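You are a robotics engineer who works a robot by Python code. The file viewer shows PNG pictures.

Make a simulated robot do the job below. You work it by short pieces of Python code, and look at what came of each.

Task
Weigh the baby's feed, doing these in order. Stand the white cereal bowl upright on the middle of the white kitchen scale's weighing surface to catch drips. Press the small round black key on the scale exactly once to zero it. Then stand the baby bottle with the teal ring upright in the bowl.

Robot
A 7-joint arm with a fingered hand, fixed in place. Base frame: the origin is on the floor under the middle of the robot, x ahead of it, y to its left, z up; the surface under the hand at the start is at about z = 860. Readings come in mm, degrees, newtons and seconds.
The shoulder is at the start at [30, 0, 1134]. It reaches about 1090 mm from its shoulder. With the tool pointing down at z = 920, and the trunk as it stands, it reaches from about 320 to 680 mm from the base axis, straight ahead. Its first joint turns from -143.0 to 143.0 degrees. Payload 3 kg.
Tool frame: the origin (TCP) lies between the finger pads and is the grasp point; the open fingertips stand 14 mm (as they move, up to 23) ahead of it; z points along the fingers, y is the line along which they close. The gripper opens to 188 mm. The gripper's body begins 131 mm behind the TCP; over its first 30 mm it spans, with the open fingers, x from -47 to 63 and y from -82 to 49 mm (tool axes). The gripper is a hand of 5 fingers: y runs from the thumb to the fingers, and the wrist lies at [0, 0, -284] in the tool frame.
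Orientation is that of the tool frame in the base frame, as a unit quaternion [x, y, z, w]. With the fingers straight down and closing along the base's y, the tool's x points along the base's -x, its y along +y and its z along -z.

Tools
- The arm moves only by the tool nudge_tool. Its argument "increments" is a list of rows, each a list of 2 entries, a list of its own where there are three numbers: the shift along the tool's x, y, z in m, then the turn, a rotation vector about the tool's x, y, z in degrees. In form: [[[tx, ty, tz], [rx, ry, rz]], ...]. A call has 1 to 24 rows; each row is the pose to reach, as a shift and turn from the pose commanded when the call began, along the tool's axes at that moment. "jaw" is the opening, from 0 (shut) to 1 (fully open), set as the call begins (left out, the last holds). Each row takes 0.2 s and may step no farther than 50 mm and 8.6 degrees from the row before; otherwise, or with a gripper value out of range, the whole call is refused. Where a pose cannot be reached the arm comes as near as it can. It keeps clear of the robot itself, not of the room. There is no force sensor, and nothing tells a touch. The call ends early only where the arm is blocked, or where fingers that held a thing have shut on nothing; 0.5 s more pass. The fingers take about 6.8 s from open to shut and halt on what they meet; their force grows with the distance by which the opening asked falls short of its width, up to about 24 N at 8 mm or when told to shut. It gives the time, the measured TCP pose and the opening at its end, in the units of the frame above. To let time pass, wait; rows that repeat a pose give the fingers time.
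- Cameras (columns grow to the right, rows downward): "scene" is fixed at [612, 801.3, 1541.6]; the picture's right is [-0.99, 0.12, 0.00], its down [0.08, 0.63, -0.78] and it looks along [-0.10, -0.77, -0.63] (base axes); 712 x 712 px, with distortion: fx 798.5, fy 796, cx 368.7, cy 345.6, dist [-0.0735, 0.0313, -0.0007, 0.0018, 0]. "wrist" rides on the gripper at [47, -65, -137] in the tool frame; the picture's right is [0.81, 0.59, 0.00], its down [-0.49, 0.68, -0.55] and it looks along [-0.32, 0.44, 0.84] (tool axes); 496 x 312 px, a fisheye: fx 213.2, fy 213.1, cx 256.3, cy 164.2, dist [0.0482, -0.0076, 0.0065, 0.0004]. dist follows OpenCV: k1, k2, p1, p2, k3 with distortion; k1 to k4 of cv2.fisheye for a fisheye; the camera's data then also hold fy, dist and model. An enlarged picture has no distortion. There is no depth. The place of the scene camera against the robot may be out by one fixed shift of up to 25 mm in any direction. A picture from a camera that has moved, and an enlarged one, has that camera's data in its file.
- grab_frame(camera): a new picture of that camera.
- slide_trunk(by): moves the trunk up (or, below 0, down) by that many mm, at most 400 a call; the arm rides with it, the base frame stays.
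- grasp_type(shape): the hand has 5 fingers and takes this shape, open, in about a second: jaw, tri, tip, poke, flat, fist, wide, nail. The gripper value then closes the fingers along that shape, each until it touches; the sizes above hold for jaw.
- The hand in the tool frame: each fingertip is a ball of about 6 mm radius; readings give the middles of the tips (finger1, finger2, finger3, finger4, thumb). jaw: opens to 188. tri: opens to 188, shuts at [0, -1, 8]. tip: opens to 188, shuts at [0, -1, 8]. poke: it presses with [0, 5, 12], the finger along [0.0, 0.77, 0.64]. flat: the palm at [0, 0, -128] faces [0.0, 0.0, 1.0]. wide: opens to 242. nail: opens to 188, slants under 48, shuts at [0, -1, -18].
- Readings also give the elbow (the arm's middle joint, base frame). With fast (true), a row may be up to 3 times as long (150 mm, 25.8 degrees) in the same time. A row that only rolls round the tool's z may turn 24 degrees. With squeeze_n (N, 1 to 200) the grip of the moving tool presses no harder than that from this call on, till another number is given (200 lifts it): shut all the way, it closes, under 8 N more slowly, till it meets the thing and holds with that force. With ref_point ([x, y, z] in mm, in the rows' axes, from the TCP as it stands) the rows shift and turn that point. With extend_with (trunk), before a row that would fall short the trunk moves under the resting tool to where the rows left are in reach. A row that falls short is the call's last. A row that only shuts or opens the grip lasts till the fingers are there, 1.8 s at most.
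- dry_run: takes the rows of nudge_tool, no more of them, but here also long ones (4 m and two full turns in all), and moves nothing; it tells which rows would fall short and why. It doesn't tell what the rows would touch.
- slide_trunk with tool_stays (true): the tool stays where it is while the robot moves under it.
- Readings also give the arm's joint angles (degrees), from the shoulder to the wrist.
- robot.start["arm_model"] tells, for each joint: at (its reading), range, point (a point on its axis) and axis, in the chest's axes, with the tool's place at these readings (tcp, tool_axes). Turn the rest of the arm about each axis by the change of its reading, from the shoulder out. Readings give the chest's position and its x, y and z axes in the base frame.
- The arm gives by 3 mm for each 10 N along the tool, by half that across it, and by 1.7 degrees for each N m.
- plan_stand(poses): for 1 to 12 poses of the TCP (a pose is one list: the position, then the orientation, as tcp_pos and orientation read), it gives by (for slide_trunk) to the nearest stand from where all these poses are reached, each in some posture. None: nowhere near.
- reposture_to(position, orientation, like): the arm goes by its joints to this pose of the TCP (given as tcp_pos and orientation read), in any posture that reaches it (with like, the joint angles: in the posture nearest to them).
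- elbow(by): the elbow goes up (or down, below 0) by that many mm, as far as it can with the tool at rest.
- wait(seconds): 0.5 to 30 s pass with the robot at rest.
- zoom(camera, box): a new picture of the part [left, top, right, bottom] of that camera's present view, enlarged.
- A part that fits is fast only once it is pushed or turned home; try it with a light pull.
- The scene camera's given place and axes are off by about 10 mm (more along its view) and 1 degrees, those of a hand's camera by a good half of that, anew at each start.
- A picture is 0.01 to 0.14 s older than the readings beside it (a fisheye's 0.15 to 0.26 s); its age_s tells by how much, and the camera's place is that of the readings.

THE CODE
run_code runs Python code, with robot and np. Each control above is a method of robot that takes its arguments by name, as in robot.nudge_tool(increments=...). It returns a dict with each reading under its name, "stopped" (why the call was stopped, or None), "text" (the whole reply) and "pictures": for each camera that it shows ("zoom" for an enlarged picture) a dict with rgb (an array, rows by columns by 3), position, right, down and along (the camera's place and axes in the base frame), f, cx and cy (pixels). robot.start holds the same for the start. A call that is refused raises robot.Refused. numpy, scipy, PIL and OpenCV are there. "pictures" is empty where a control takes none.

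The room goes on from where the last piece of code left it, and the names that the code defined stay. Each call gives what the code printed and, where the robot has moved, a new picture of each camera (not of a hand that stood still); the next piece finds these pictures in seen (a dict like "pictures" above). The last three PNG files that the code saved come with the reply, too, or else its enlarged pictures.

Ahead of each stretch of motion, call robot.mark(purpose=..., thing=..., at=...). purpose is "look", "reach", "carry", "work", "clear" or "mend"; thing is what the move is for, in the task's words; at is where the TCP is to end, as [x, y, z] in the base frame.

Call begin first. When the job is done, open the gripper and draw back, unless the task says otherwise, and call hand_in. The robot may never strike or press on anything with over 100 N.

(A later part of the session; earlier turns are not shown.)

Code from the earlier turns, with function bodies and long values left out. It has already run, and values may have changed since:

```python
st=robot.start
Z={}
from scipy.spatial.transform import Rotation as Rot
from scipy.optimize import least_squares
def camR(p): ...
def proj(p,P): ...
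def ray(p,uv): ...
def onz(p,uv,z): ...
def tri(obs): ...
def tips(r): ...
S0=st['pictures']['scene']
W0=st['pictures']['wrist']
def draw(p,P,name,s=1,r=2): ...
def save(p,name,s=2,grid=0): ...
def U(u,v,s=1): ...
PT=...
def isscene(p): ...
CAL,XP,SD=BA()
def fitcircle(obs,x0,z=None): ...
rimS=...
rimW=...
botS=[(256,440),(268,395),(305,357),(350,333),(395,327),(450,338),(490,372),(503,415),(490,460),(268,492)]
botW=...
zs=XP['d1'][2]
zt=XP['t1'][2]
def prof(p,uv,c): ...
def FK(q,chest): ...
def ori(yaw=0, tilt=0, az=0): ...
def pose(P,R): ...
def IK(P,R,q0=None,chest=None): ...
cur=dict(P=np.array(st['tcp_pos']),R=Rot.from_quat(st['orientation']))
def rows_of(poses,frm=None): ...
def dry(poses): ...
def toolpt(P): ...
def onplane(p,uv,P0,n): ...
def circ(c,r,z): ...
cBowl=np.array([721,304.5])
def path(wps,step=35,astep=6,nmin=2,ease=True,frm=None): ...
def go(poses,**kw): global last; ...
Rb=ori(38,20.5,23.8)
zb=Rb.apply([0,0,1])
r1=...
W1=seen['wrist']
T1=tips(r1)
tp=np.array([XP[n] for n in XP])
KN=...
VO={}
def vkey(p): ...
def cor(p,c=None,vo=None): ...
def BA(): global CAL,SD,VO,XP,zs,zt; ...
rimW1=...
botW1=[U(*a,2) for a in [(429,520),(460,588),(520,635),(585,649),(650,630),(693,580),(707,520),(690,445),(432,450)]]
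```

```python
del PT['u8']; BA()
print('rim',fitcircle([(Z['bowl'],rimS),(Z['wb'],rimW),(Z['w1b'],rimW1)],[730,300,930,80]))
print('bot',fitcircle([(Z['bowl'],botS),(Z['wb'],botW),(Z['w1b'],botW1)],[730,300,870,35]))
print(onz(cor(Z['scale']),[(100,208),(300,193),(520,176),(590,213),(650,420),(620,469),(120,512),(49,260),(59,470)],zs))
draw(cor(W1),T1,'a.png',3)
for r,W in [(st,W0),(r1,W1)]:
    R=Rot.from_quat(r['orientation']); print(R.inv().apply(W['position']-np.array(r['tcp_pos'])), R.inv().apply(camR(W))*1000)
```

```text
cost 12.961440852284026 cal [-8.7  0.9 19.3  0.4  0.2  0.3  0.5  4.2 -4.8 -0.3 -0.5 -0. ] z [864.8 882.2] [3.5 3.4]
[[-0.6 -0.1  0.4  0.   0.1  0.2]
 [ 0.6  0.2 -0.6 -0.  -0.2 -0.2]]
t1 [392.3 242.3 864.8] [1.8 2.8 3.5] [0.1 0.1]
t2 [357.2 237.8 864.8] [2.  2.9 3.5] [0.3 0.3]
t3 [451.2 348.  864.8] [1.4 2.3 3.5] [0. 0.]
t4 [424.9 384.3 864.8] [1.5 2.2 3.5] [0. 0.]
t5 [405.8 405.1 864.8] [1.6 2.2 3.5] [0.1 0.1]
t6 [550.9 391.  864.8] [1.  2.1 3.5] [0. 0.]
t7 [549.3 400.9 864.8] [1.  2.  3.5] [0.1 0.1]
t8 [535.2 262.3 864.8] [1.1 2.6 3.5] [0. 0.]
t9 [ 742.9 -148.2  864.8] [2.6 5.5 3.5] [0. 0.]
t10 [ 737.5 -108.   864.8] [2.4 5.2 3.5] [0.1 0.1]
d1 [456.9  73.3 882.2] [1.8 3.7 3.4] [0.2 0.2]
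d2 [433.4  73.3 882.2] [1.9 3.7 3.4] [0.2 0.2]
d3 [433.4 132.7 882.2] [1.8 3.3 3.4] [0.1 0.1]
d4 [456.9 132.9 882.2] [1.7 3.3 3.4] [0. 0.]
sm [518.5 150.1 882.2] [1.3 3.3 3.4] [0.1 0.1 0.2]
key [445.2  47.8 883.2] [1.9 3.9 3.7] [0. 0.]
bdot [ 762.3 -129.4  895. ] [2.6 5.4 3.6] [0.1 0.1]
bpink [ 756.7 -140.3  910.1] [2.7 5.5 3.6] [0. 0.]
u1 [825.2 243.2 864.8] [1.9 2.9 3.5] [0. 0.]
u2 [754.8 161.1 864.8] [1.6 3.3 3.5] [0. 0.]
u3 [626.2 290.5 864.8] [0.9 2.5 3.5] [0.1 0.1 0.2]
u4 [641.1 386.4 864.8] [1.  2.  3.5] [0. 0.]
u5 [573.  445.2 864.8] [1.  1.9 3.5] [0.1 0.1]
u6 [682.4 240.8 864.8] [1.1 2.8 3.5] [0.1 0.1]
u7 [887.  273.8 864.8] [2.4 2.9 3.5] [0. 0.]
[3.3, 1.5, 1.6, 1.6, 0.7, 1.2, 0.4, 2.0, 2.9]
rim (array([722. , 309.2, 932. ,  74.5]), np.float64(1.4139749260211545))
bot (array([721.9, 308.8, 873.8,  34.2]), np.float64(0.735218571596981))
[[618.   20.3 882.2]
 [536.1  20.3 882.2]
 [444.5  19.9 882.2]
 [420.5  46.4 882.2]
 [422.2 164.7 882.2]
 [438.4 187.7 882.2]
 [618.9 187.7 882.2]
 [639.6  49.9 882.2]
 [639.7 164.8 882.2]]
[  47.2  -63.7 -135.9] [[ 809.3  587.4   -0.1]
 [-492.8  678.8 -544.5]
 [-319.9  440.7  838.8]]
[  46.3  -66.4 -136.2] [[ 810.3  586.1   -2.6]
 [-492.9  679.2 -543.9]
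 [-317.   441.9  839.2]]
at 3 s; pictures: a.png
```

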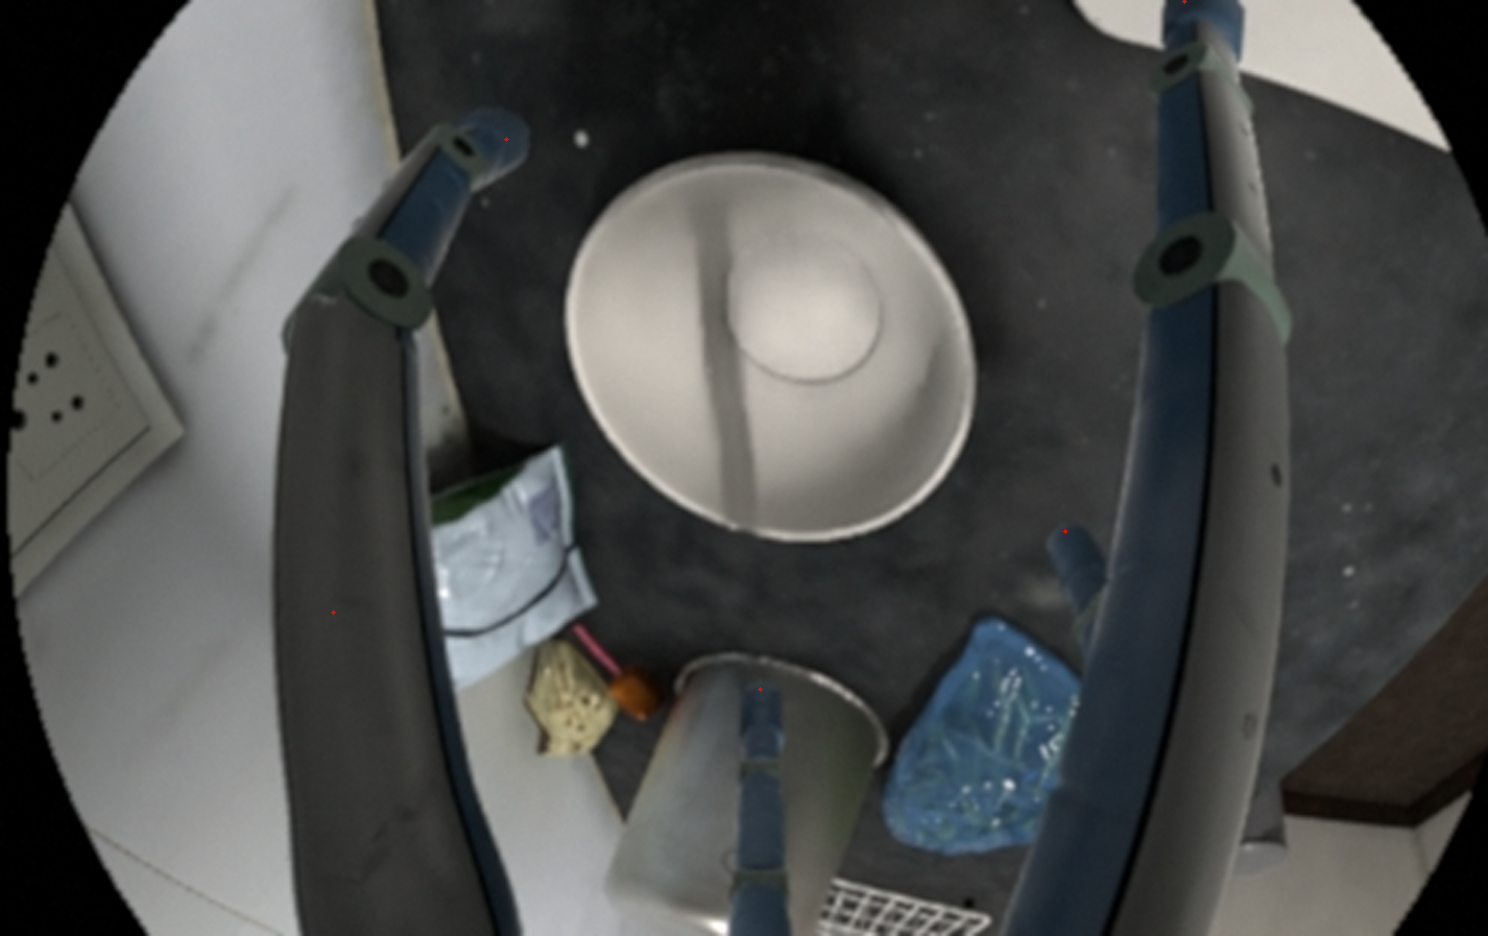

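```python
Wt=dict(W0);Wt['position']=np.array([47,-65,-136.6]);Wt['right'],Wt['down'],Wt['along']=np.array([[809.3,587.4,0],[-492.8,678.8,-544.5],[-319.9,440.7,838.8]])/1000
wtP=np.array([[95.4,-31.2,8],[59.1,81,8],[-59.3,80.8,8],[-95,-30.8,8],[0,-99.7,7.7]]);wtU=np.array([U(*a,3) for a in [(1027,135),(1066,541),(763,700),(456,541),(503,135)]])
def BA(show=True):
    global CAL,VO,XP,SD,zt,zs
    names=list(PT); X0=np.array([tri([(cor(p),uv) for p,uv in PT[n][1]])[0] for n in names])
    pics={id(p):p for n in names for p,_ in PT[n][1]}; pics.update({id(k[0]):k[0] for k in KN}); ids=list(pics)
    vs=sorted({vkey(p) for p in pics.values() if not isscene(p)}); o=14+6*len(vs)
    ob=[(i,ids.index(id(p)),camR(p)@ray(p,uv)[0]) for i,n in enumerate(names) for p,uv in PT[n][1]]
    oi=np.array([b[0] for b in ob]);oc=np.array([b[1] for b in ob]);od=np.array([b[2] for b in ob])
    kc=np.array([ids.index(id(k[0])) for k in KN]);kd=np.array([camR(k[0])@ray(k[0],k[1])[0] for k in KN]);kP=np.array([k[2] for k in KN]);ks=np.array([k[3] for k in KN])
    mT=np.array([PT[n][0]=='T' for n in names]);mS=np.array([PT[n][0]=='S' for n in names])
    def f(x):
        c=x[:12];vo=dict(zip(vs,x[14:o].reshape(-1,6)));X=x[o:].reshape(-1,3)
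        qs=[cor(pics[i],c,vo) for i in ids];Rs=np.array([camR(q) for q in qs]);Os=np.array([q['position'] for q in qs])
        v=np.einsum('nij,nj->ni',Rs[oc],X[oi]-Os[oc]);v/=np.linalg.norm(v,axis=1)[:,None]
        w=np.einsum('nij,nj->ni',Rs[kc],kP-Os[kc])
        return np.r_[np.cross(v,od).ravel()/0.0008,(X[mT,2]-x[12])/.1,(X[mS,2]-x[13])/.2,(np.cross(w,kd)/ks[:,None]).ravel(),(proj(cor(Wt,c,{}),wtP)-wtU).ravel()/1.3,
            c/np.array([15,15,20,1,1,1,3,3,4,.5,.5,.5]),(x[12]-860)/5,(x[14:o].reshape(-1,6)/np.array([1.5,1.5,1.5,.2,.2,.2])).ravel()]
    s=least_squares(f,np.r_[CAL,860,880,np.zeros(o-14),X0.ravel()],loss='soft_l1',x_scale='jac')
    sd=np.sqrt(np.diag(np.linalg.inv(s.jac.T@s.jac)))
    CAL=s.x[:12];VO=dict(zip(vs,s.x[14:o].reshape(-1,6)));zt,zs=s.x[12:14]
    print('cost',s.cost,'cal',CAL,'z',s.x[12:14],sd[12:14]);print(np.array(list(VO.values())))
    XP=dict(zip(names,s.x[o:].reshape(-1,3)));SD=dict(zip(names,sd[o:].reshape(-1,3)))
    for n in XP:
        e=np.round(tri([(cor(p),uv) for p,uv in PT[n][1]])[1],1)
        if e.max()>.6 or n in('key','bdot'): print(n,XP[n],SD[n],e)
    print([round(float(np.linalg.norm(np.cross(k[2]-cor(k[0])['position'],ray(cor(k[0]),k[1])[0]))),1) for k in KN])
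BA()
rim,_=fitcircle([(Z['bowl'],rimS),(Z['wb'],rimW),(Z['w1b'],rimW1)],[730,300,930,80]);print(rim,_)
print(onz(cor(Z['scale']),[(100,208),(520,176),(590,213),(650,420),(620,469),(120,512),(49,260),(59,470)],zs))
Gb=rim[:3]+zb*14
print(Gb,dry(path([(Gb,Rb)],step=20)))
```

```text
cost 11.24018629283831 cal [-7.7  1.1 23.9  0.4  0.3  0.4  0.2  1.5 -2.3 -0.4 -0.6  0.1] z [862.9 880.8] [1.7 1.7]
[[-1.4 -0.2 -0.1  0.   0.1  0.2]
 [ 1.8  0.6 -2.6 -0.1 -0.2 -0.2]]
key [445.8  46.3 881.7] [1.5 2.1 2.5] [0. 0.]
bdot [ 762.5 -130.   893.3] [2.4 3.  2.3] [0.1 0.1]
[2.0, 1.1, 1.6, 1.6, 0.4, 0.3, 1.0, 1.1, 1.3]
[721.3 307.2 930.   74.3] 1.5449934624013082
[[618.2  19.3 880.8]
 [445.3  18.5 880.8]
 [421.3  44.9 880.8]
 [422.7 162.8 880.8]
 [438.9 185.8 880.8]
 [618.9 186.2 880.8]
 [639.8  48.8 880.8]
 [639.6 163.3 880.8]]
[725.8 309.2 916.9] every row is in reach
fingertips at the last pose, as now bent (base frame): [[648.0, 192.0, 890.0], [637.0, 340.0, 883.0], [723.0, 410.0, 923.0], [847.0, 353.0, 982.0], [789.0, 231.0, 918.0]]
at 3 s; pictures: scene, wrist
```

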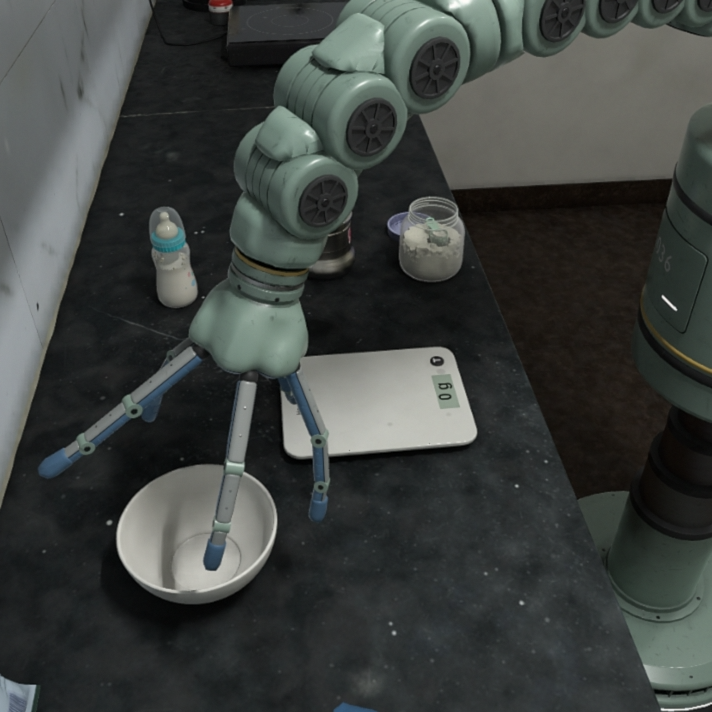

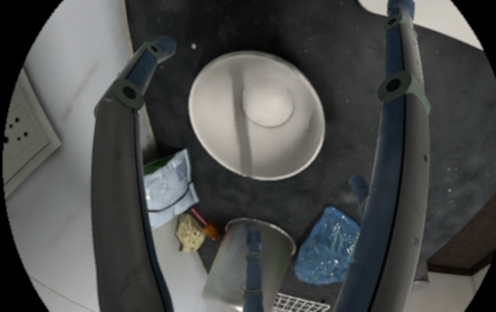

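```python
Gb=np.array([726.3,308.8,915.5])
robot.mark(purpose='reach',thing='white cereal bowl',at=Gb.tolist())
r=go(path([(Gb,Rb)],step=22))
if not r['stopped']:
    r2=go([(Gb,Rb)],jaw=0,squeeze_n=18); print(tips(r2))
Z['g']=robot.zoom(camera='scene',box=[70,380,350,660])['pictures']['zoom']
draw(cor(Z['g']),circ(rim,rim[3],rim[2]),'a.png',1.5,1)
```

```text
t: 5.2
tcp_pos: [726.4, 309.0, 914.0]
orientation: [-0.32, 0.93, 0.015, 0.179]
opening: 187.5
shape: tri
fingertips: [[135.9, -44.1, -16.4], [59.1, 81.0, 8.0], [-59.5, 80.6, 7.9], [-136.1, -43.6, -16.1], [0.1, -99.5, 7.4]]
joint angles: [-17.6, 33.2, -4.4, -2.5, -2.4, 23.3, -101.5]
elbow: [442.7, 175.6, 1246.7]
joints allow a turn about the tool's z of: [280.0, -70.0]
trunk travel left (down, up): [-242.0, 248.0]
chest position: [0.1, 0.4, 1215.6]
chest axes: [[1.0, 0.0001, 0.0002], [-0.0001, 1.0, -0.0003], [-0.0002, 0.0003, 1.0]]
stopped None err [ 0.1  0.2 -1.5] [ 0.1 -0.2 -0. ]
t: 8.9
tcp_pos: [725.9, 311.7, 914.5]
orientation: [-0.32, 0.93, 0.015, 0.178]
opening: 136.7
shape: tri
fingertips: [[108.4, -34.7, 3.8], [43.0, 59.3, 8.5], [-42.6, 59.7, 8.2], [-107.3, -35.2, 3.7], [-0.9, -75.8, 8.2]]
joint angles: [-17.6, 33.1, -4.5, -2.2, -2.5, 23.1, -101.3]
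elbow: [441.8, 174.7, 1250.5]
joints allow a turn about the tool's z of: [280.0, -70.0]
trunk travel left (down, up): [-242.0, 248.0]
chest position: [0.5, 0.1, 1215.8]
chest axes: [[1.0, 0.0, -0.0002], [0.0, 1.0, 0.0], [0.0002, 0.0, 1.0]]
stopped None err [-0.4  2.9 -1. ] [ 0.  -0.1 -0. ]
[[668.7 220.7 877. ]
 [661.5 334.6 886.8]
 [723.8 385.4 916.2]
 [826.7 347.6 950.7]
 [774.8 253.2 913.7]]
at 9 s; pictures: scene, wrist, a.png
```

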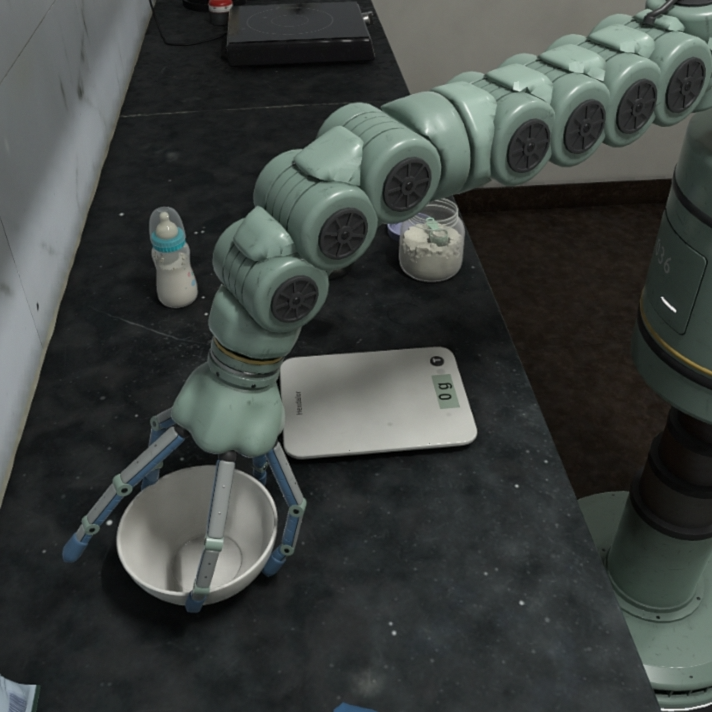

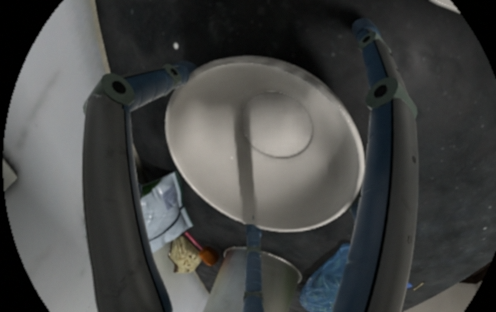

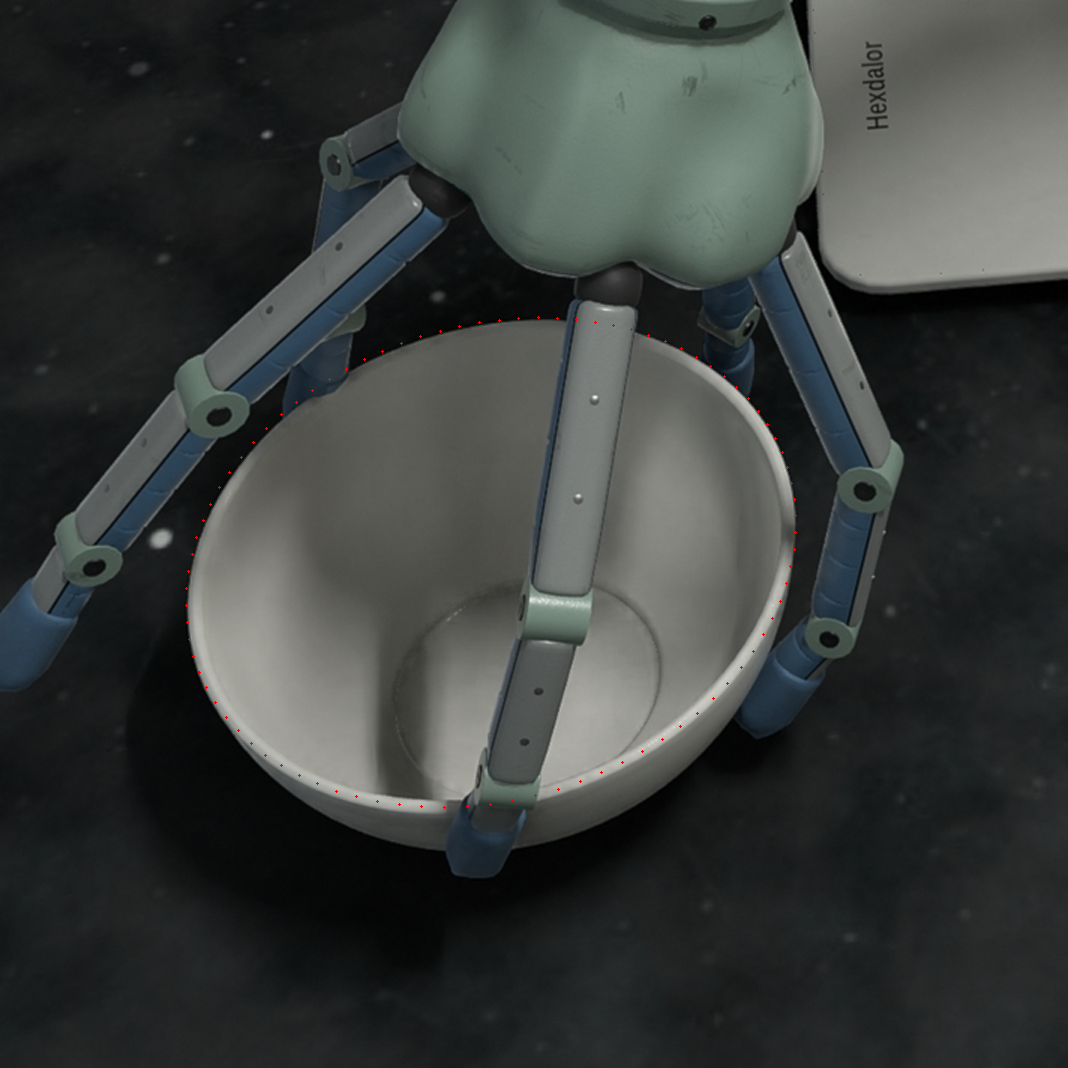

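```python
W2=seen['wrist']
tgt=np.array([549,102.5]); dz=zs-zt
Pl=Gb+np.r_[tgt-rim[:2],dz]
pp=path([(Gb+[-8,-4,45],Rb),(Gb+[-50,-50,65],Rb),(Pl+[25,29,42],Rb),(Pl+[0,0,20],Rb)],step=22)
d=dry(pp);print(len(pp),d,Pl)
if d.startswith('every'):
    robot.mark(purpose='carry',thing='white cereal bowl',at=Pl.tolist())
    r3=go(pp); print(tips(r3))
    Z['g']=robot.zoom(camera='scene',box=[240,250,480,490])['pictures']['zoom']
    draw(cor(Z['g']),np.vstack([circ(tgt,rim[3],rim[2]+dz+20),circ(tgt,34.2,rim[2]+dz+20-58.2)]),'a.png',1.5,1)
```

```text
17 every row is in reach
fingertips at the last pose, as now bent (base frame): [[498.0, 14.0, 916.0], [490.0, 127.0, 926.0], [552.0, 179.0, 955.0], [655.0, 141.0, 989.0], [603.0, 45.0, 952.0]] [554.  104.1 933.4]
t: 13.5
tcp_pos: [553.3, 104.4, 953.3]
orientation: [-0.321, 0.93, 0.013, 0.175]
opening: 143.3
shape: tri
fingertips: [[108.4, -34.7, 3.8], [41.0, 56.7, 8.0], [-43.3, 58.4, 7.8], [-101.8, -33.0, 5.5], [-0.2, -74.3, 7.9]]
joint angles: [-10.6, 14.5, 4.4, 27.3, 3.5, 2.6, -128.0]
elbow: [366.0, 36.5, 1433.0]
joints allow a turn about the tool's z of: [350.0, -90.0]
trunk travel left (down, up): [-242.0, 248.0]
chest position: [0.4, 0.1, 1215.8]
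chest axes: [[1.0, 0.0, -0.0001], [0.0, 1.0, 0.0], [0.0001, 0.0, 1.0]]
stopped None err [-0.7  0.3 -0.1] [-0.3  0.2  0. ]
[[496.   13.1 916.6]
 [491.7 126.2 927.1]
 [552.3 177.5 955.3]
 [649.5 139.4 985.1]
 [600.7  46.7 952.5]]
at 14 s; pictures: scene, wrist, a.png
```

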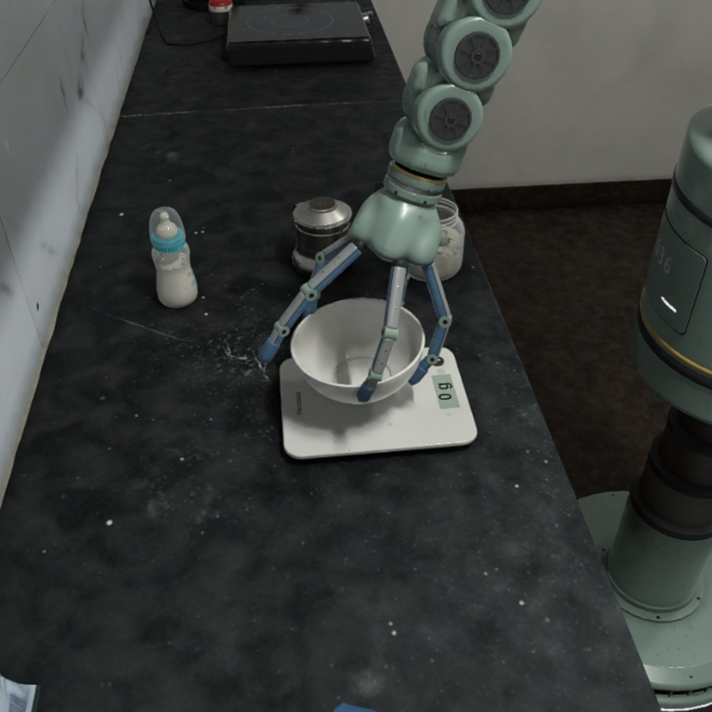

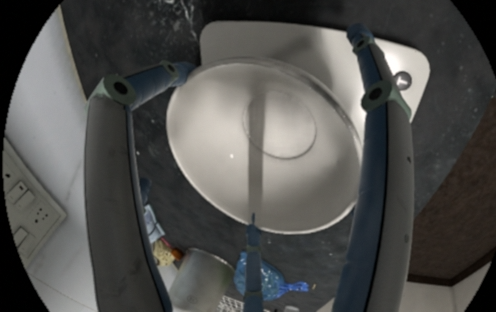

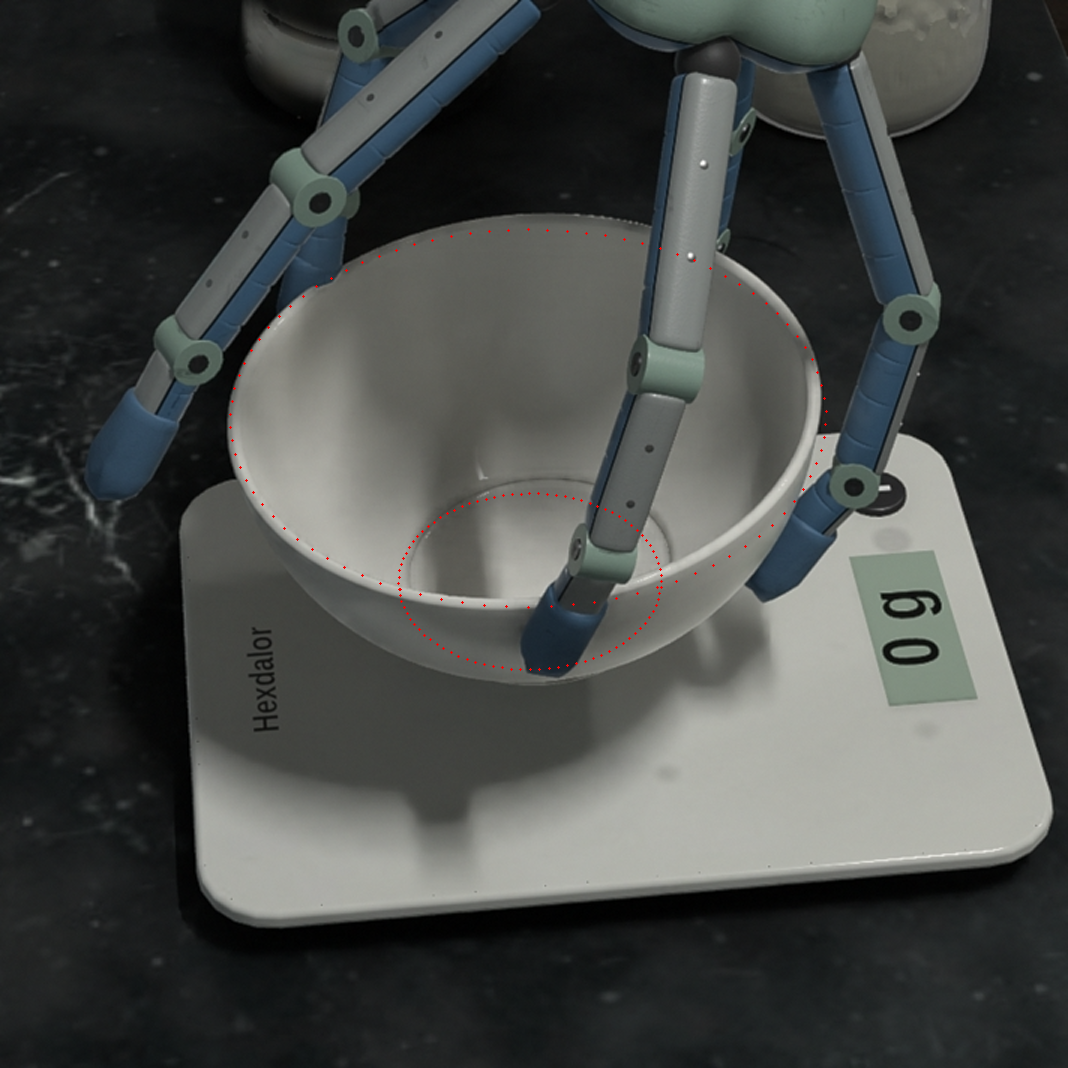

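```python
W3=seen['wrist']; Z['s3']=Z['g']
Z['w3b']=robot.zoom(camera='wrist',box=[160,40,370,250])['pictures']['zoom']
Z['w3k']=robot.zoom(camera='wrist',box=[360,40,440,120])['pictures']['zoom']
draw(cor(Z['w3b']),np.vstack([circ(tgt,rim[3],rim[2]+dz+20),circ(tgt,34.2,rim[2]+dz+20-58.2)]),'a.png',2,1)
draw(cor(Z['w3k']),np.array(list(XP.values())),'b.png',2,2)
```

```text
at 14 s; pictures: a.png, b.png
```

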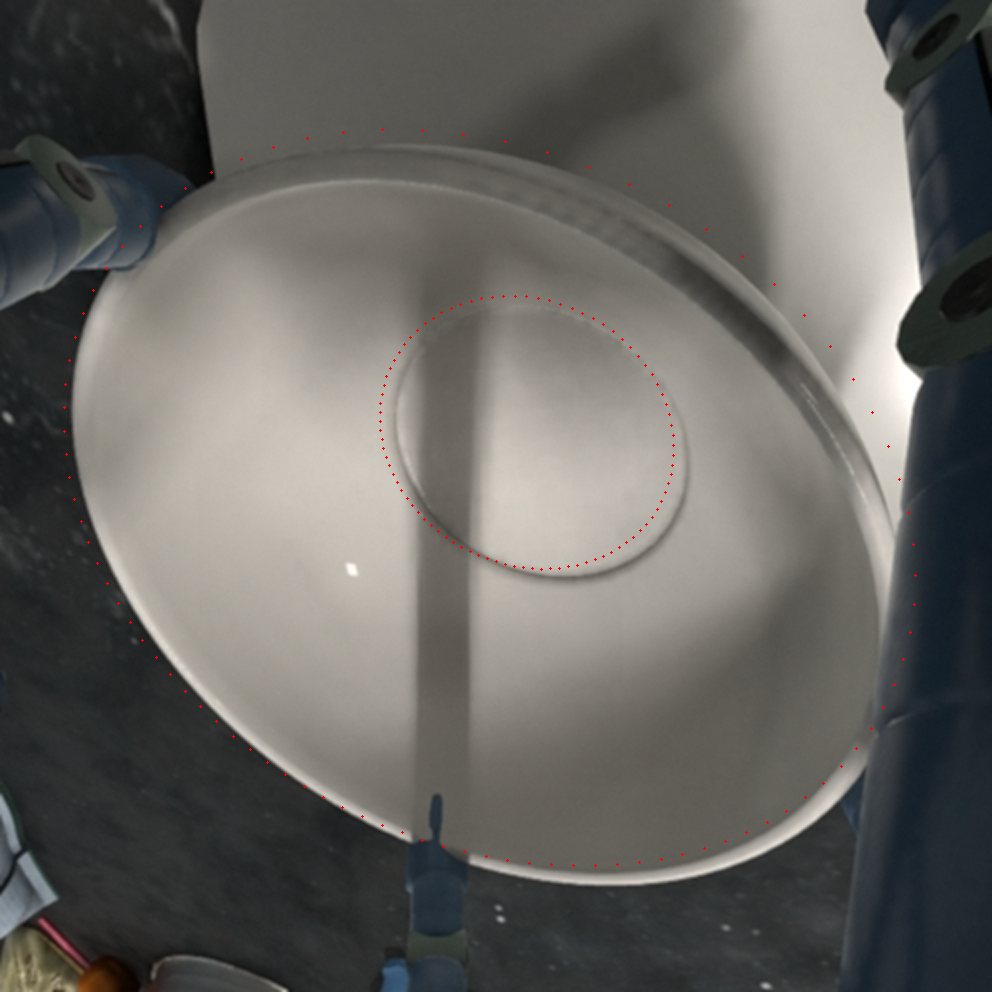

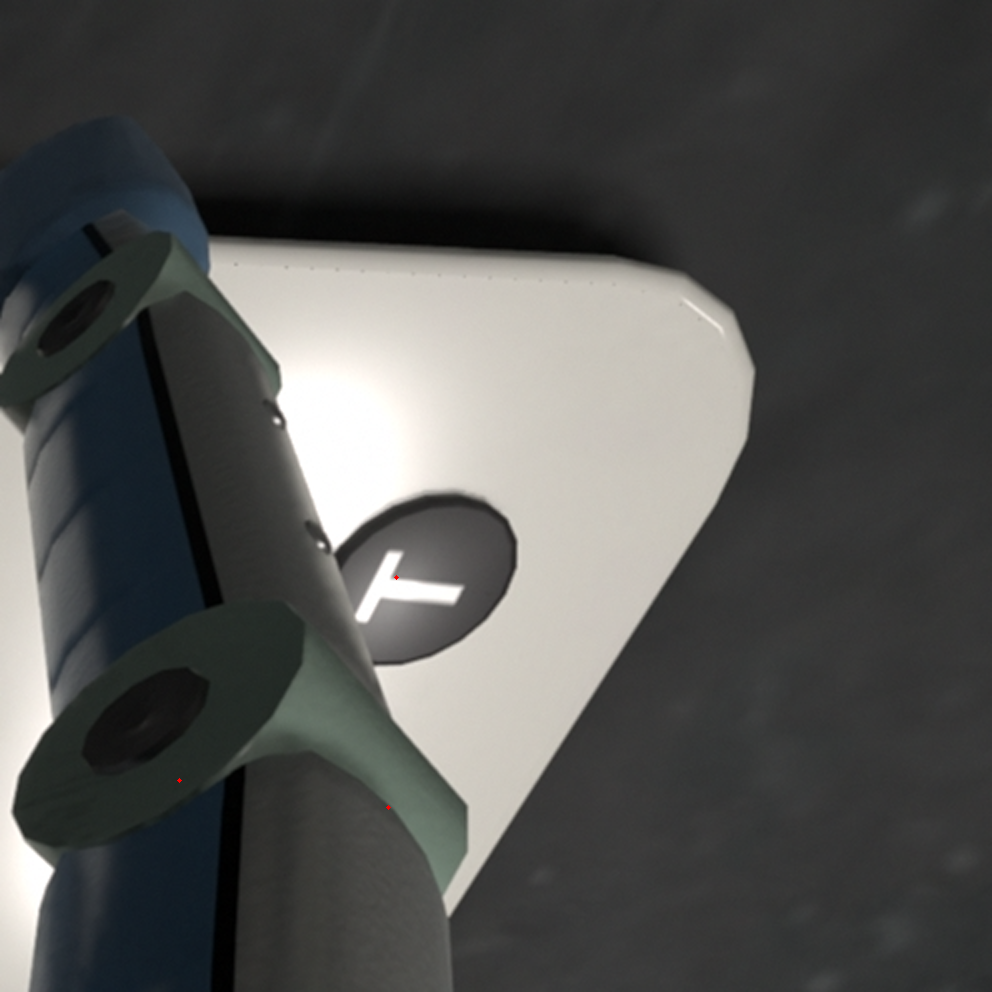

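```python
PT['key'][1].append((Z['w3k'],U(422,583,2)))
print(proj(cor(Z['w3b']),[XP[n] for n in ['t3','t4','t6','t7']])*2+.5)
PT['t6'][1].append((Z['w3b'],U(498,907,2)));PT['t7'][1].append((Z['w3b'],U(501,919,2)))
PT['t3'][1].append((Z['w3b'],U(726,927,2)));PT['t4'][1].append((Z['w3b'],U(766,985,2)))
BA()
rim,_=fitcircle([(Z['bowl'],rimS),(Z['wb'],rimW),(Z['w1b'],rimW1)],[730,300,930,80]);print(rim,_)
bot,_=fitcircle([(Z['bowl'],botS),(Z['wb'],botW),(Z['w1b'],botW1)],[730,300,870,35]);print(bot,_)
def fitbowl(rimobs,botobs,x0):
    def f(x):
        n=Rot.from_rotvec(np.radians([x[3],x[4],0])).apply([0,0,1]); r=[]
        for obs,h,rad in [(rimobs,rim[2]-zt,rim[3]),(botobs,bot[2]-zt,bot[3])]:
            c=x[:3]+n*h
            for p,uvs in obs:
                for uv in uvs: r.append(np.linalg.norm(onplane(cor(p),uv,c,n)-c)-rad)
        return np.array(r)
    s=least_squares(f,x0);return s.x,np.abs(s.fun).max()
fb=fitbowl([(Z['s3'],[U(*a,1.5) for a in [(228,430),(247,355),(380,250),(460,222),(545,213),(630,221),(770,292),(812,355),(822,405),(805,475),(740,551),(680,583),(480,608),(390,594),(300,549),(248,492)]]),
 (Z['w3b'],[U(*a,2) for a in [(72,410),(88,315),(250,170),(400,144),(560,170),(700,245),(820,370),(880,490),(100,545),(180,680),(320,796),(520,874),(620,885),(740,863),(820,818)]])],
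 [(Z['s3'],[U(*a,1.5) for a in [(409,570),(432,518),(480,489),(540,478),(580,482),(660,527),(671,555)]]),(Z['w3b'],[U(*a,2) for a in [(397,420),(420,500),(480,556),(560,577),(640,557),(680,505),(688,455),(410,360)]])],[549,102,900,0,0])
print(fb,zs)
```

```text
[[724.  930.7]
 [764.8 988.8]
 [496.8 912.4]
 [498.8 923.6]]
cost 13.475817138658869 cal [-9.4  1.3 23.5  0.4  0.1  0.3  0.4  1.1 -2.3 -0.3 -0.5  0.1] z [862.5 880.4] [1.5 1.5]
[[-0.9 -0.5 -0.3 -0.   0.2  0.1]
 [-0.9  0.   0.2  0.2  0.   0.1]
 [ 2.1  0.5 -2.9 -0.2 -0.2 -0.4]]
key [444.8  46.9 882.6] [1.2 1.4 1.8] [0.3 0.2 0.2]
bdot [ 761.3 -131.1  892.9] [2.1 2.6 2.1] [0.1 0.1]
[2.5, 1.4, 1.6, 1.4, 0.3, 0.1, 0.9, 1.0, 1.6]
[721.3 306.7 929.7  74.4] 1.4252437516009167
[721.2 306.4 871.6  34.1] 0.7323344383605388
(array([545.5, 102.5, 904.4,  -1.8,   2.8]), np.float64(1.9242020284558805)) 880.3626862090351
at 14 s; pictures: none, as the robot has not moved
```

```python
b=fb[0]; Rc=Rot.from_euler('z',4,degrees=True)*Rot.from_rotvec(np.radians([-b[3],-b[4],0])*0.9)
Rp=Rc*Rb; Pp=np.r_[548.5,102.5,zs]+Rc.apply(cur['P']-b[:3])
robot.mark(purpose='carry',thing='white cereal bowl',at=Pp.tolist())
r4=go(path([(Pp,Rp)],step=7)); print(tips(r4))
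Z['g']=robot.zoom(camera='scene',box=[240,250,480,490])['pictures']['zoom']
dz=zs-zt
draw(cor(Z['g']),np.vstack([circ(tgt,rim[3],rim[2]+dz),circ(tgt,34.2,bot[2]+dz)]),'a.png',1.5,1)
```

```text
t: 15.2
tcp_pos: [555.4, 103.1, 930.9]
orientation: [-0.349, 0.914, 0.028, 0.204]
opening: 142.8
shape: tri
fingertips: [[108.4, -34.7, 3.8], [41.5, 58.5, 8.5], [-42.2, 58.5, 7.2], [-101.8, -33.0, 5.5], [-0.2, -74.3, 7.9]]
joint angles: [-10.7, 15.5, 9.6, 28.0, -3.0, 0.0, -134.6]
elbow: [372.4, 2.2, 1407.7]
joints allow a turn about the tool's z of: [360.0, -160.0]
trunk travel left (down, up): [-242.0, 248.0]
chest position: [0.3, 0.2, 1215.8]
chest axes: [[1.0, 0.0, 0.0], [0.0, 1.0, -0.0001], [0.0, 0.0001, 1.0]]
stopped None err [ 0.6 -0.   1.3] [ 0.1 -0.3 -0.1]
[[506.3   9.7 888. ]
 [492.5 122.9 901.5]
 [548.3 175.1 935.5]
 [647.3 143.1 968.8]
 [606.6  48.7 930.5]]
at 15 s; pictures: scene, wrist, a.png
```

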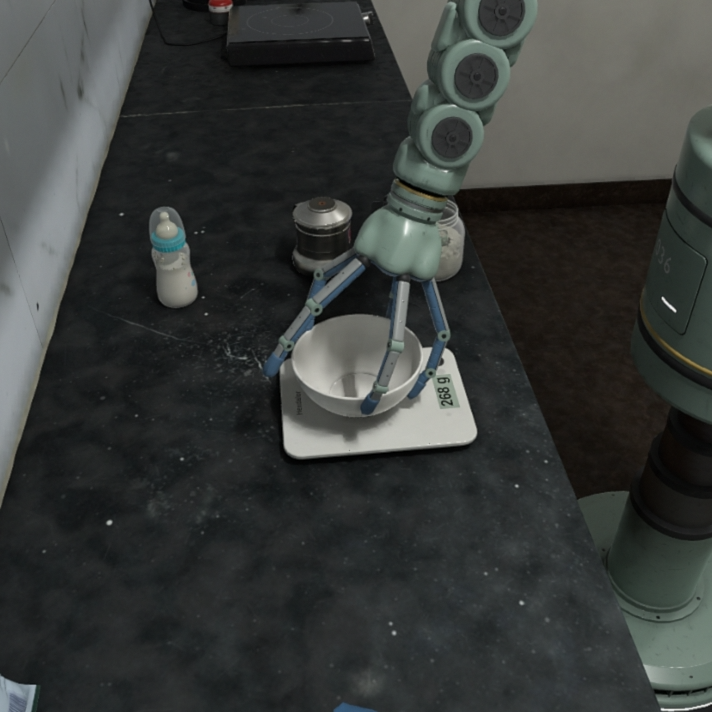

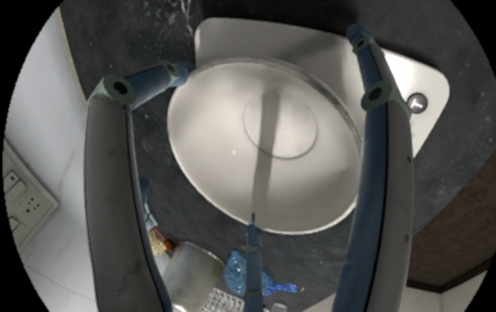

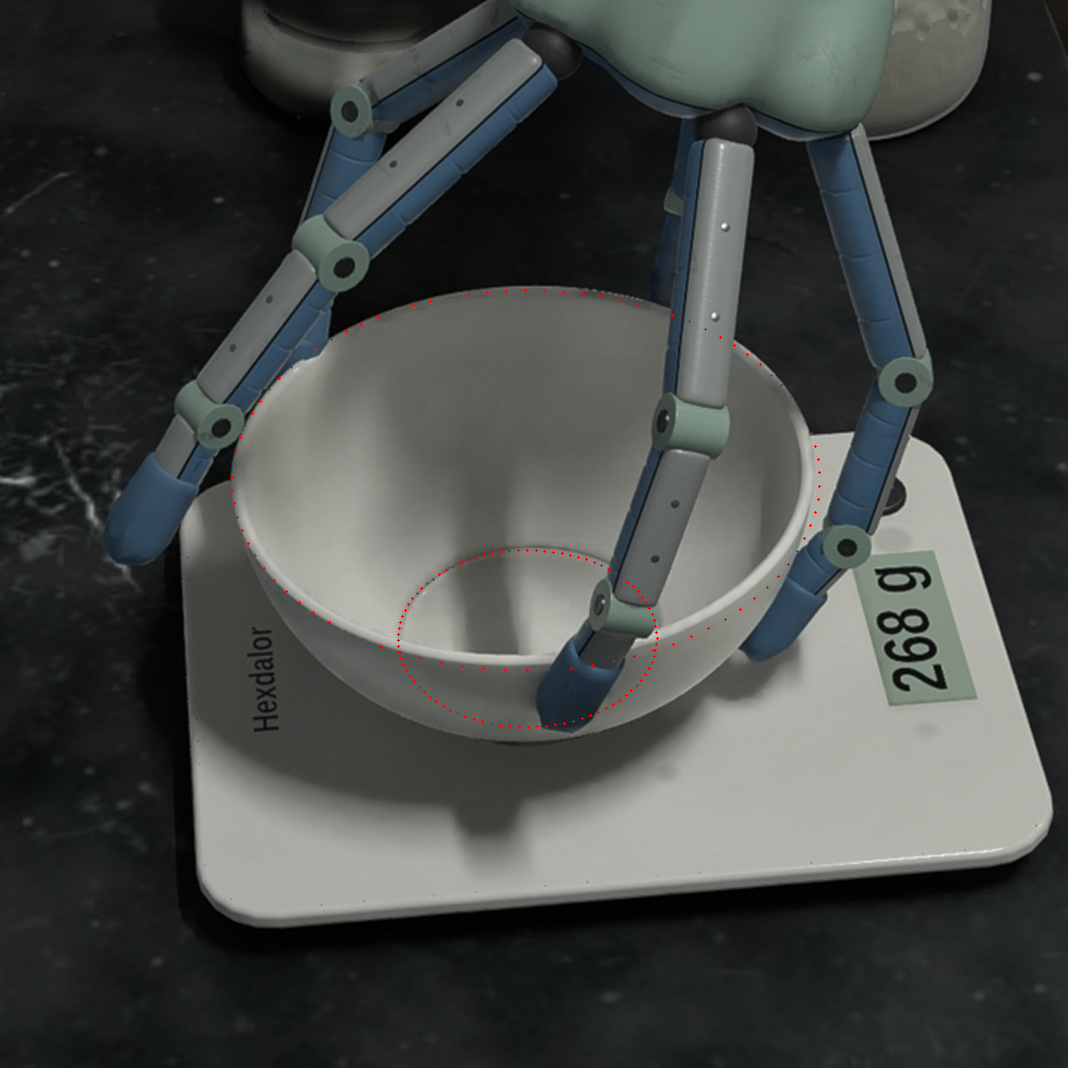

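```python
key=XP['key']; zp=Rp.apply([0,0,1]); print(zp*100)
for yaw,t,az in [(35,24,30),(35,28,40),(35,28,55),(45,30,55)]:
    Rk=ori(yaw,t,az)
    H=key+[0,0,130]
    print(yaw,t,az,dry([(Pp-zp*80,Rp),(H,Rk),(key+[0,0,12],Rk)]))
```

```text
[ 34.9  19.2 -91.7]
35 24 30 every row is in reach
fingertips at the last pose, as now bent (base frame): [[386.0, -38.0, 849.0], [384.0, 75.0, 868.0], [446.0, 119.0, 902.0], [541.0, 75.0, 933.0], [490.0, -13.0, 890.0]]
35 28 40 every row is in reach
fingertips at the last pose, as now bent (base frame): [[388.0, -34.0, 839.0], [384.0, 76.0, 870.0], [445.0, 118.0, 910.0], [540.0, 73.0, 937.0], [492.0, -11.0, 885.0]]
35 28 55 every row is in reach
fingertips at the last pose, as now bent (base frame): [[385.0, -31.0, 838.0], [381.0, 76.0, 878.0], [444.0, 116.0, 915.0], [543.0, 73.0, 930.0], [492.0, -8.0, 876.0]]
45 30 55 every row is in reach
fingertips at the last pose, as now bent (base frame): [[403.0, -40.0, 835.0], [379.0, 65.0, 872.0], [432.0, 116.0, 914.0], [535.0, 88.0, 938.0], [501.0, -1.0, 881.0]]
at 15 s; pictures: scene, wrist
```

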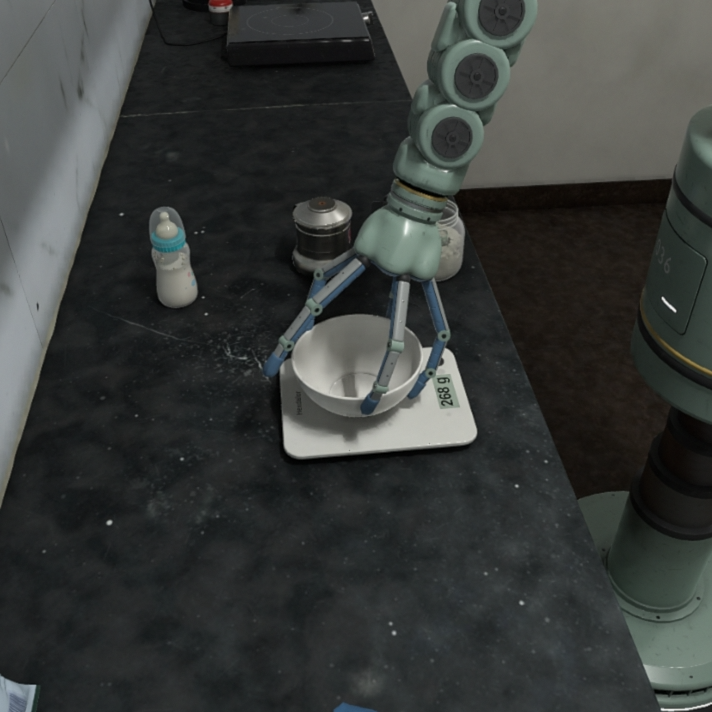

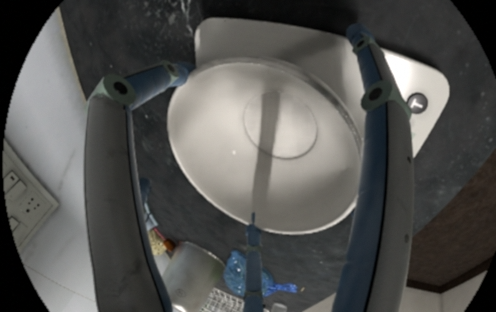

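```python
Rk=ori(38,24,32); H=key+[-3,-2,98]
robot.mark(purpose='clear',thing='white cereal bowl',at=(Pp-zp*50).tolist())
r=go([(Pp,Rp)],jaw=1)
if r['opening']>175:
    robot.mark(purpose='reach',thing='small round black key on the scale',at=(key+[0,0,14]).tolist())
    r=go(path([(Pp-zp*45,Rp),(H,Rk)],step=26))
    if not r['stopped']:
        r5=robot.grasp_type(shape='poke'); print(r5['text']); print(tips(r5))
        Z['s5']=robot.zoom(camera='scene',box=[270,190,550,470])['pictures']['zoom']
        draw(cor(Z['s5']),np.vstack([tips(r5),circ(tgt,rim[3],rim[2]+dz)]),'a.png',1.5,1)
```

```text
t: 17.0
tcp_pos: [554.7, 103.7, 929.1]
orientation: [-0.349, 0.915, 0.028, 0.202]
opening: 187.9
shape: tri
fingertips: [[129.2, -42.9, -9.5], [59.8, 81.3, 8.4], [-59.5, 80.7, 7.2], [-137.9, -45.2, -17.3], [0.2, -99.2, 7.7]]
joint angles: [-10.8, 15.6, 9.8, 28.0, -3.1, 0.0, -134.7]
elbow: [372.2, 0.8, 1408.9]
joints allow a turn about the tool's z of: [360.0, -160.0]
trunk travel left (down, up): [-242.0, 248.0]
chest position: [0.3, 0.1, 1215.8]
chest axes: [[1.0, 0.0, 0.0], [0.0, 1.0, 0.0], [0.0, 0.0, 1.0]]
stopped None err [-0.1  0.6 -0.5] [ 0.1 -0.  -0.2]
t: 19.3
tcp_pos: [441.3, 44.7, 981.7]
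orientation: [-0.317, 0.925, 0.045, 0.203]
opening: 187.9
shape: tri
fingertips: [[138.3, -44.9, -17.5], [59.8, 81.3, 8.4], [-59.5, 80.7, 7.2], [-137.9, -45.2, -17.3], [0.2, -99.2, 7.7]]
joint angles: [5.8, 9.0, 9.1, 36.1, -9.2, -3.1, -135.2]
elbow: [289.1, -73.7, 1464.0]
joints allow a turn about the tool's z of: [360.0, -130.0]
trunk travel left (down, up): [-242.0, 248.0]
chest position: [0.4, 0.1, 1215.8]
chest axes: [[1.0, 0.0, -0.0001], [0.0, 1.0, 0.0], [0.0001, 0.0, 1.0]]
stopped None err [-0.5 -0.2  1.1] [-0.1 -0.1 -0.2]
t: 21.1
tcp_pos: [441.2, 44.8, 981.8]
orientation: [-0.317, 0.925, 0.045, 0.203]
opening: 0.0
shape: poke
fingertips: [[12.7, -3.9, -46.2], [7.6, 12.3, -47.2], [-7.9, 10.9, -48.0], [-14.4, -5.0, -48.9], [-0.2, 6.7, 7.7]]
joint angles: [5.8, 9.0, 9.0, 36.1, -9.2, -3.1, -135.2]
elbow: [284.5, -68.5, 1462.5]
trunk travel left (down, up): [-242.0, 248.0]
chest position: [0.3, 0.1, 1215.8]
chest axes: [[1.0, 0.0, 0.0], [0.0, 1.0, 0.0], [0.0, 0.0, 1.0]]
[[ 418.4   24.7 1019. ]
 [ 411.9   40.2 1021.3]
 [ 423.6   47.8 1028.3]
 [ 437.6   38.6 1032.5]
 [ 440.    51.9  974.5]]
at 21 s; pictures: scene, wrist, a.png
```

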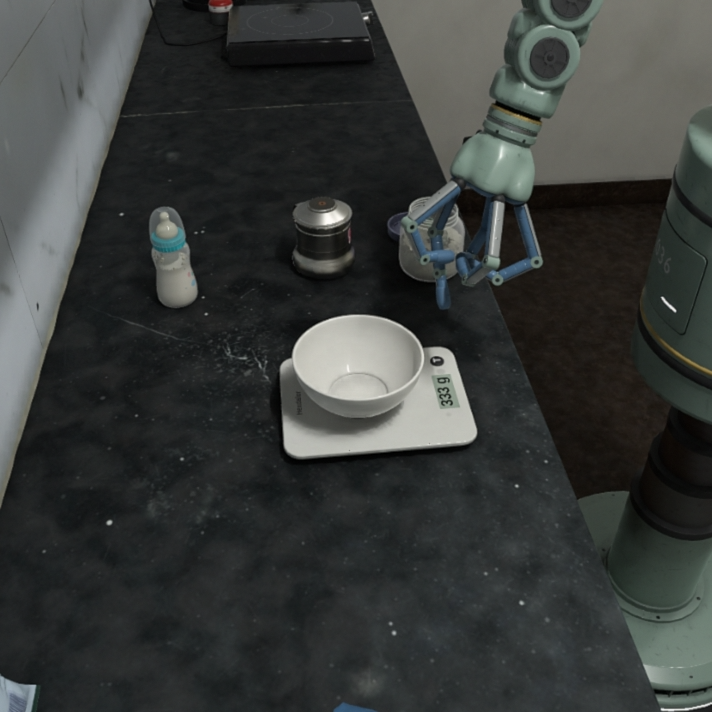

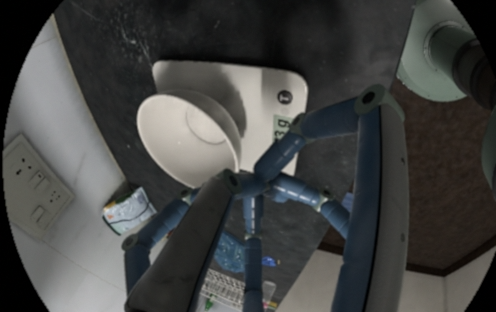

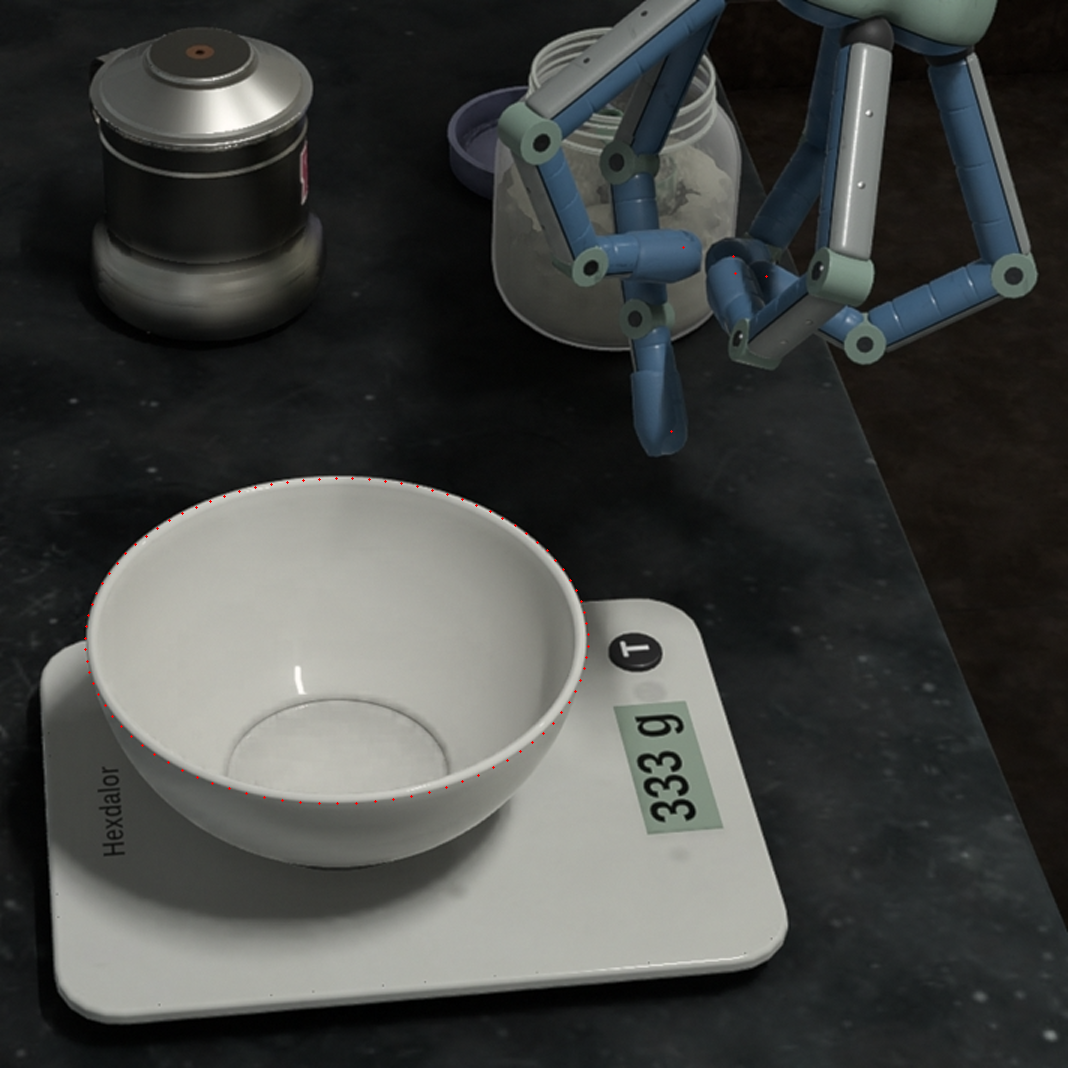

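```python
R5=Rot.from_quat(r5['orientation']);P5=np.array(r5['tcp_pos'])
J={}
for i,ang,uvs in [(3,198,[(540,142),(590,267)]),(1,54,[(1014,275),(865,344)]),(4,270,[(617,162),(635,318)])]:
    e=R5.apply([np.cos(np.radians(ang)),np.sin(np.radians(ang)),0]); n=np.cross(e,R5.apply([0,0,1])); n*=np.sign(np.dot(n,S0['position']-P5))
    for uv,o in zip(uvs,[8,7]):
        P=onplane(cor(Z['s5']),U(*uv,1.5),P5+n*o,n); print(i,round(np.dot(P-P5,e),1),R5.inv().apply(P-P5))
Z['w5k']=robot.zoom(camera='wrist',box=[240,55,330,145])['pictures']['zoom']
draw(cor(Z['w5k']),np.array(list(XP.values())),'b.png',2,2)
Z['s5k']=robot.zoom(camera='scene',box=[380,270,500,390])['pictures']['zoom']
draw(cor(Z['s5k']),np.vstack([tips(r5),list(XP.values())]),'a.png',1.5,2)
```

```text
3 85.7 [-83.9 -18.9 -75.7]
3 51.9 [-51.5  -9.4 -41.1]
1 81.6 [ 41.5  70.8 -75.2]
1 49.2 [ 23.2  43.9 -39.7]
4 42.1 [ -8.  -42.1 -59.8]
4 16.2 [ -7.  -16.2 -19.7]
at 21 s; pictures: b.png, a.png
```

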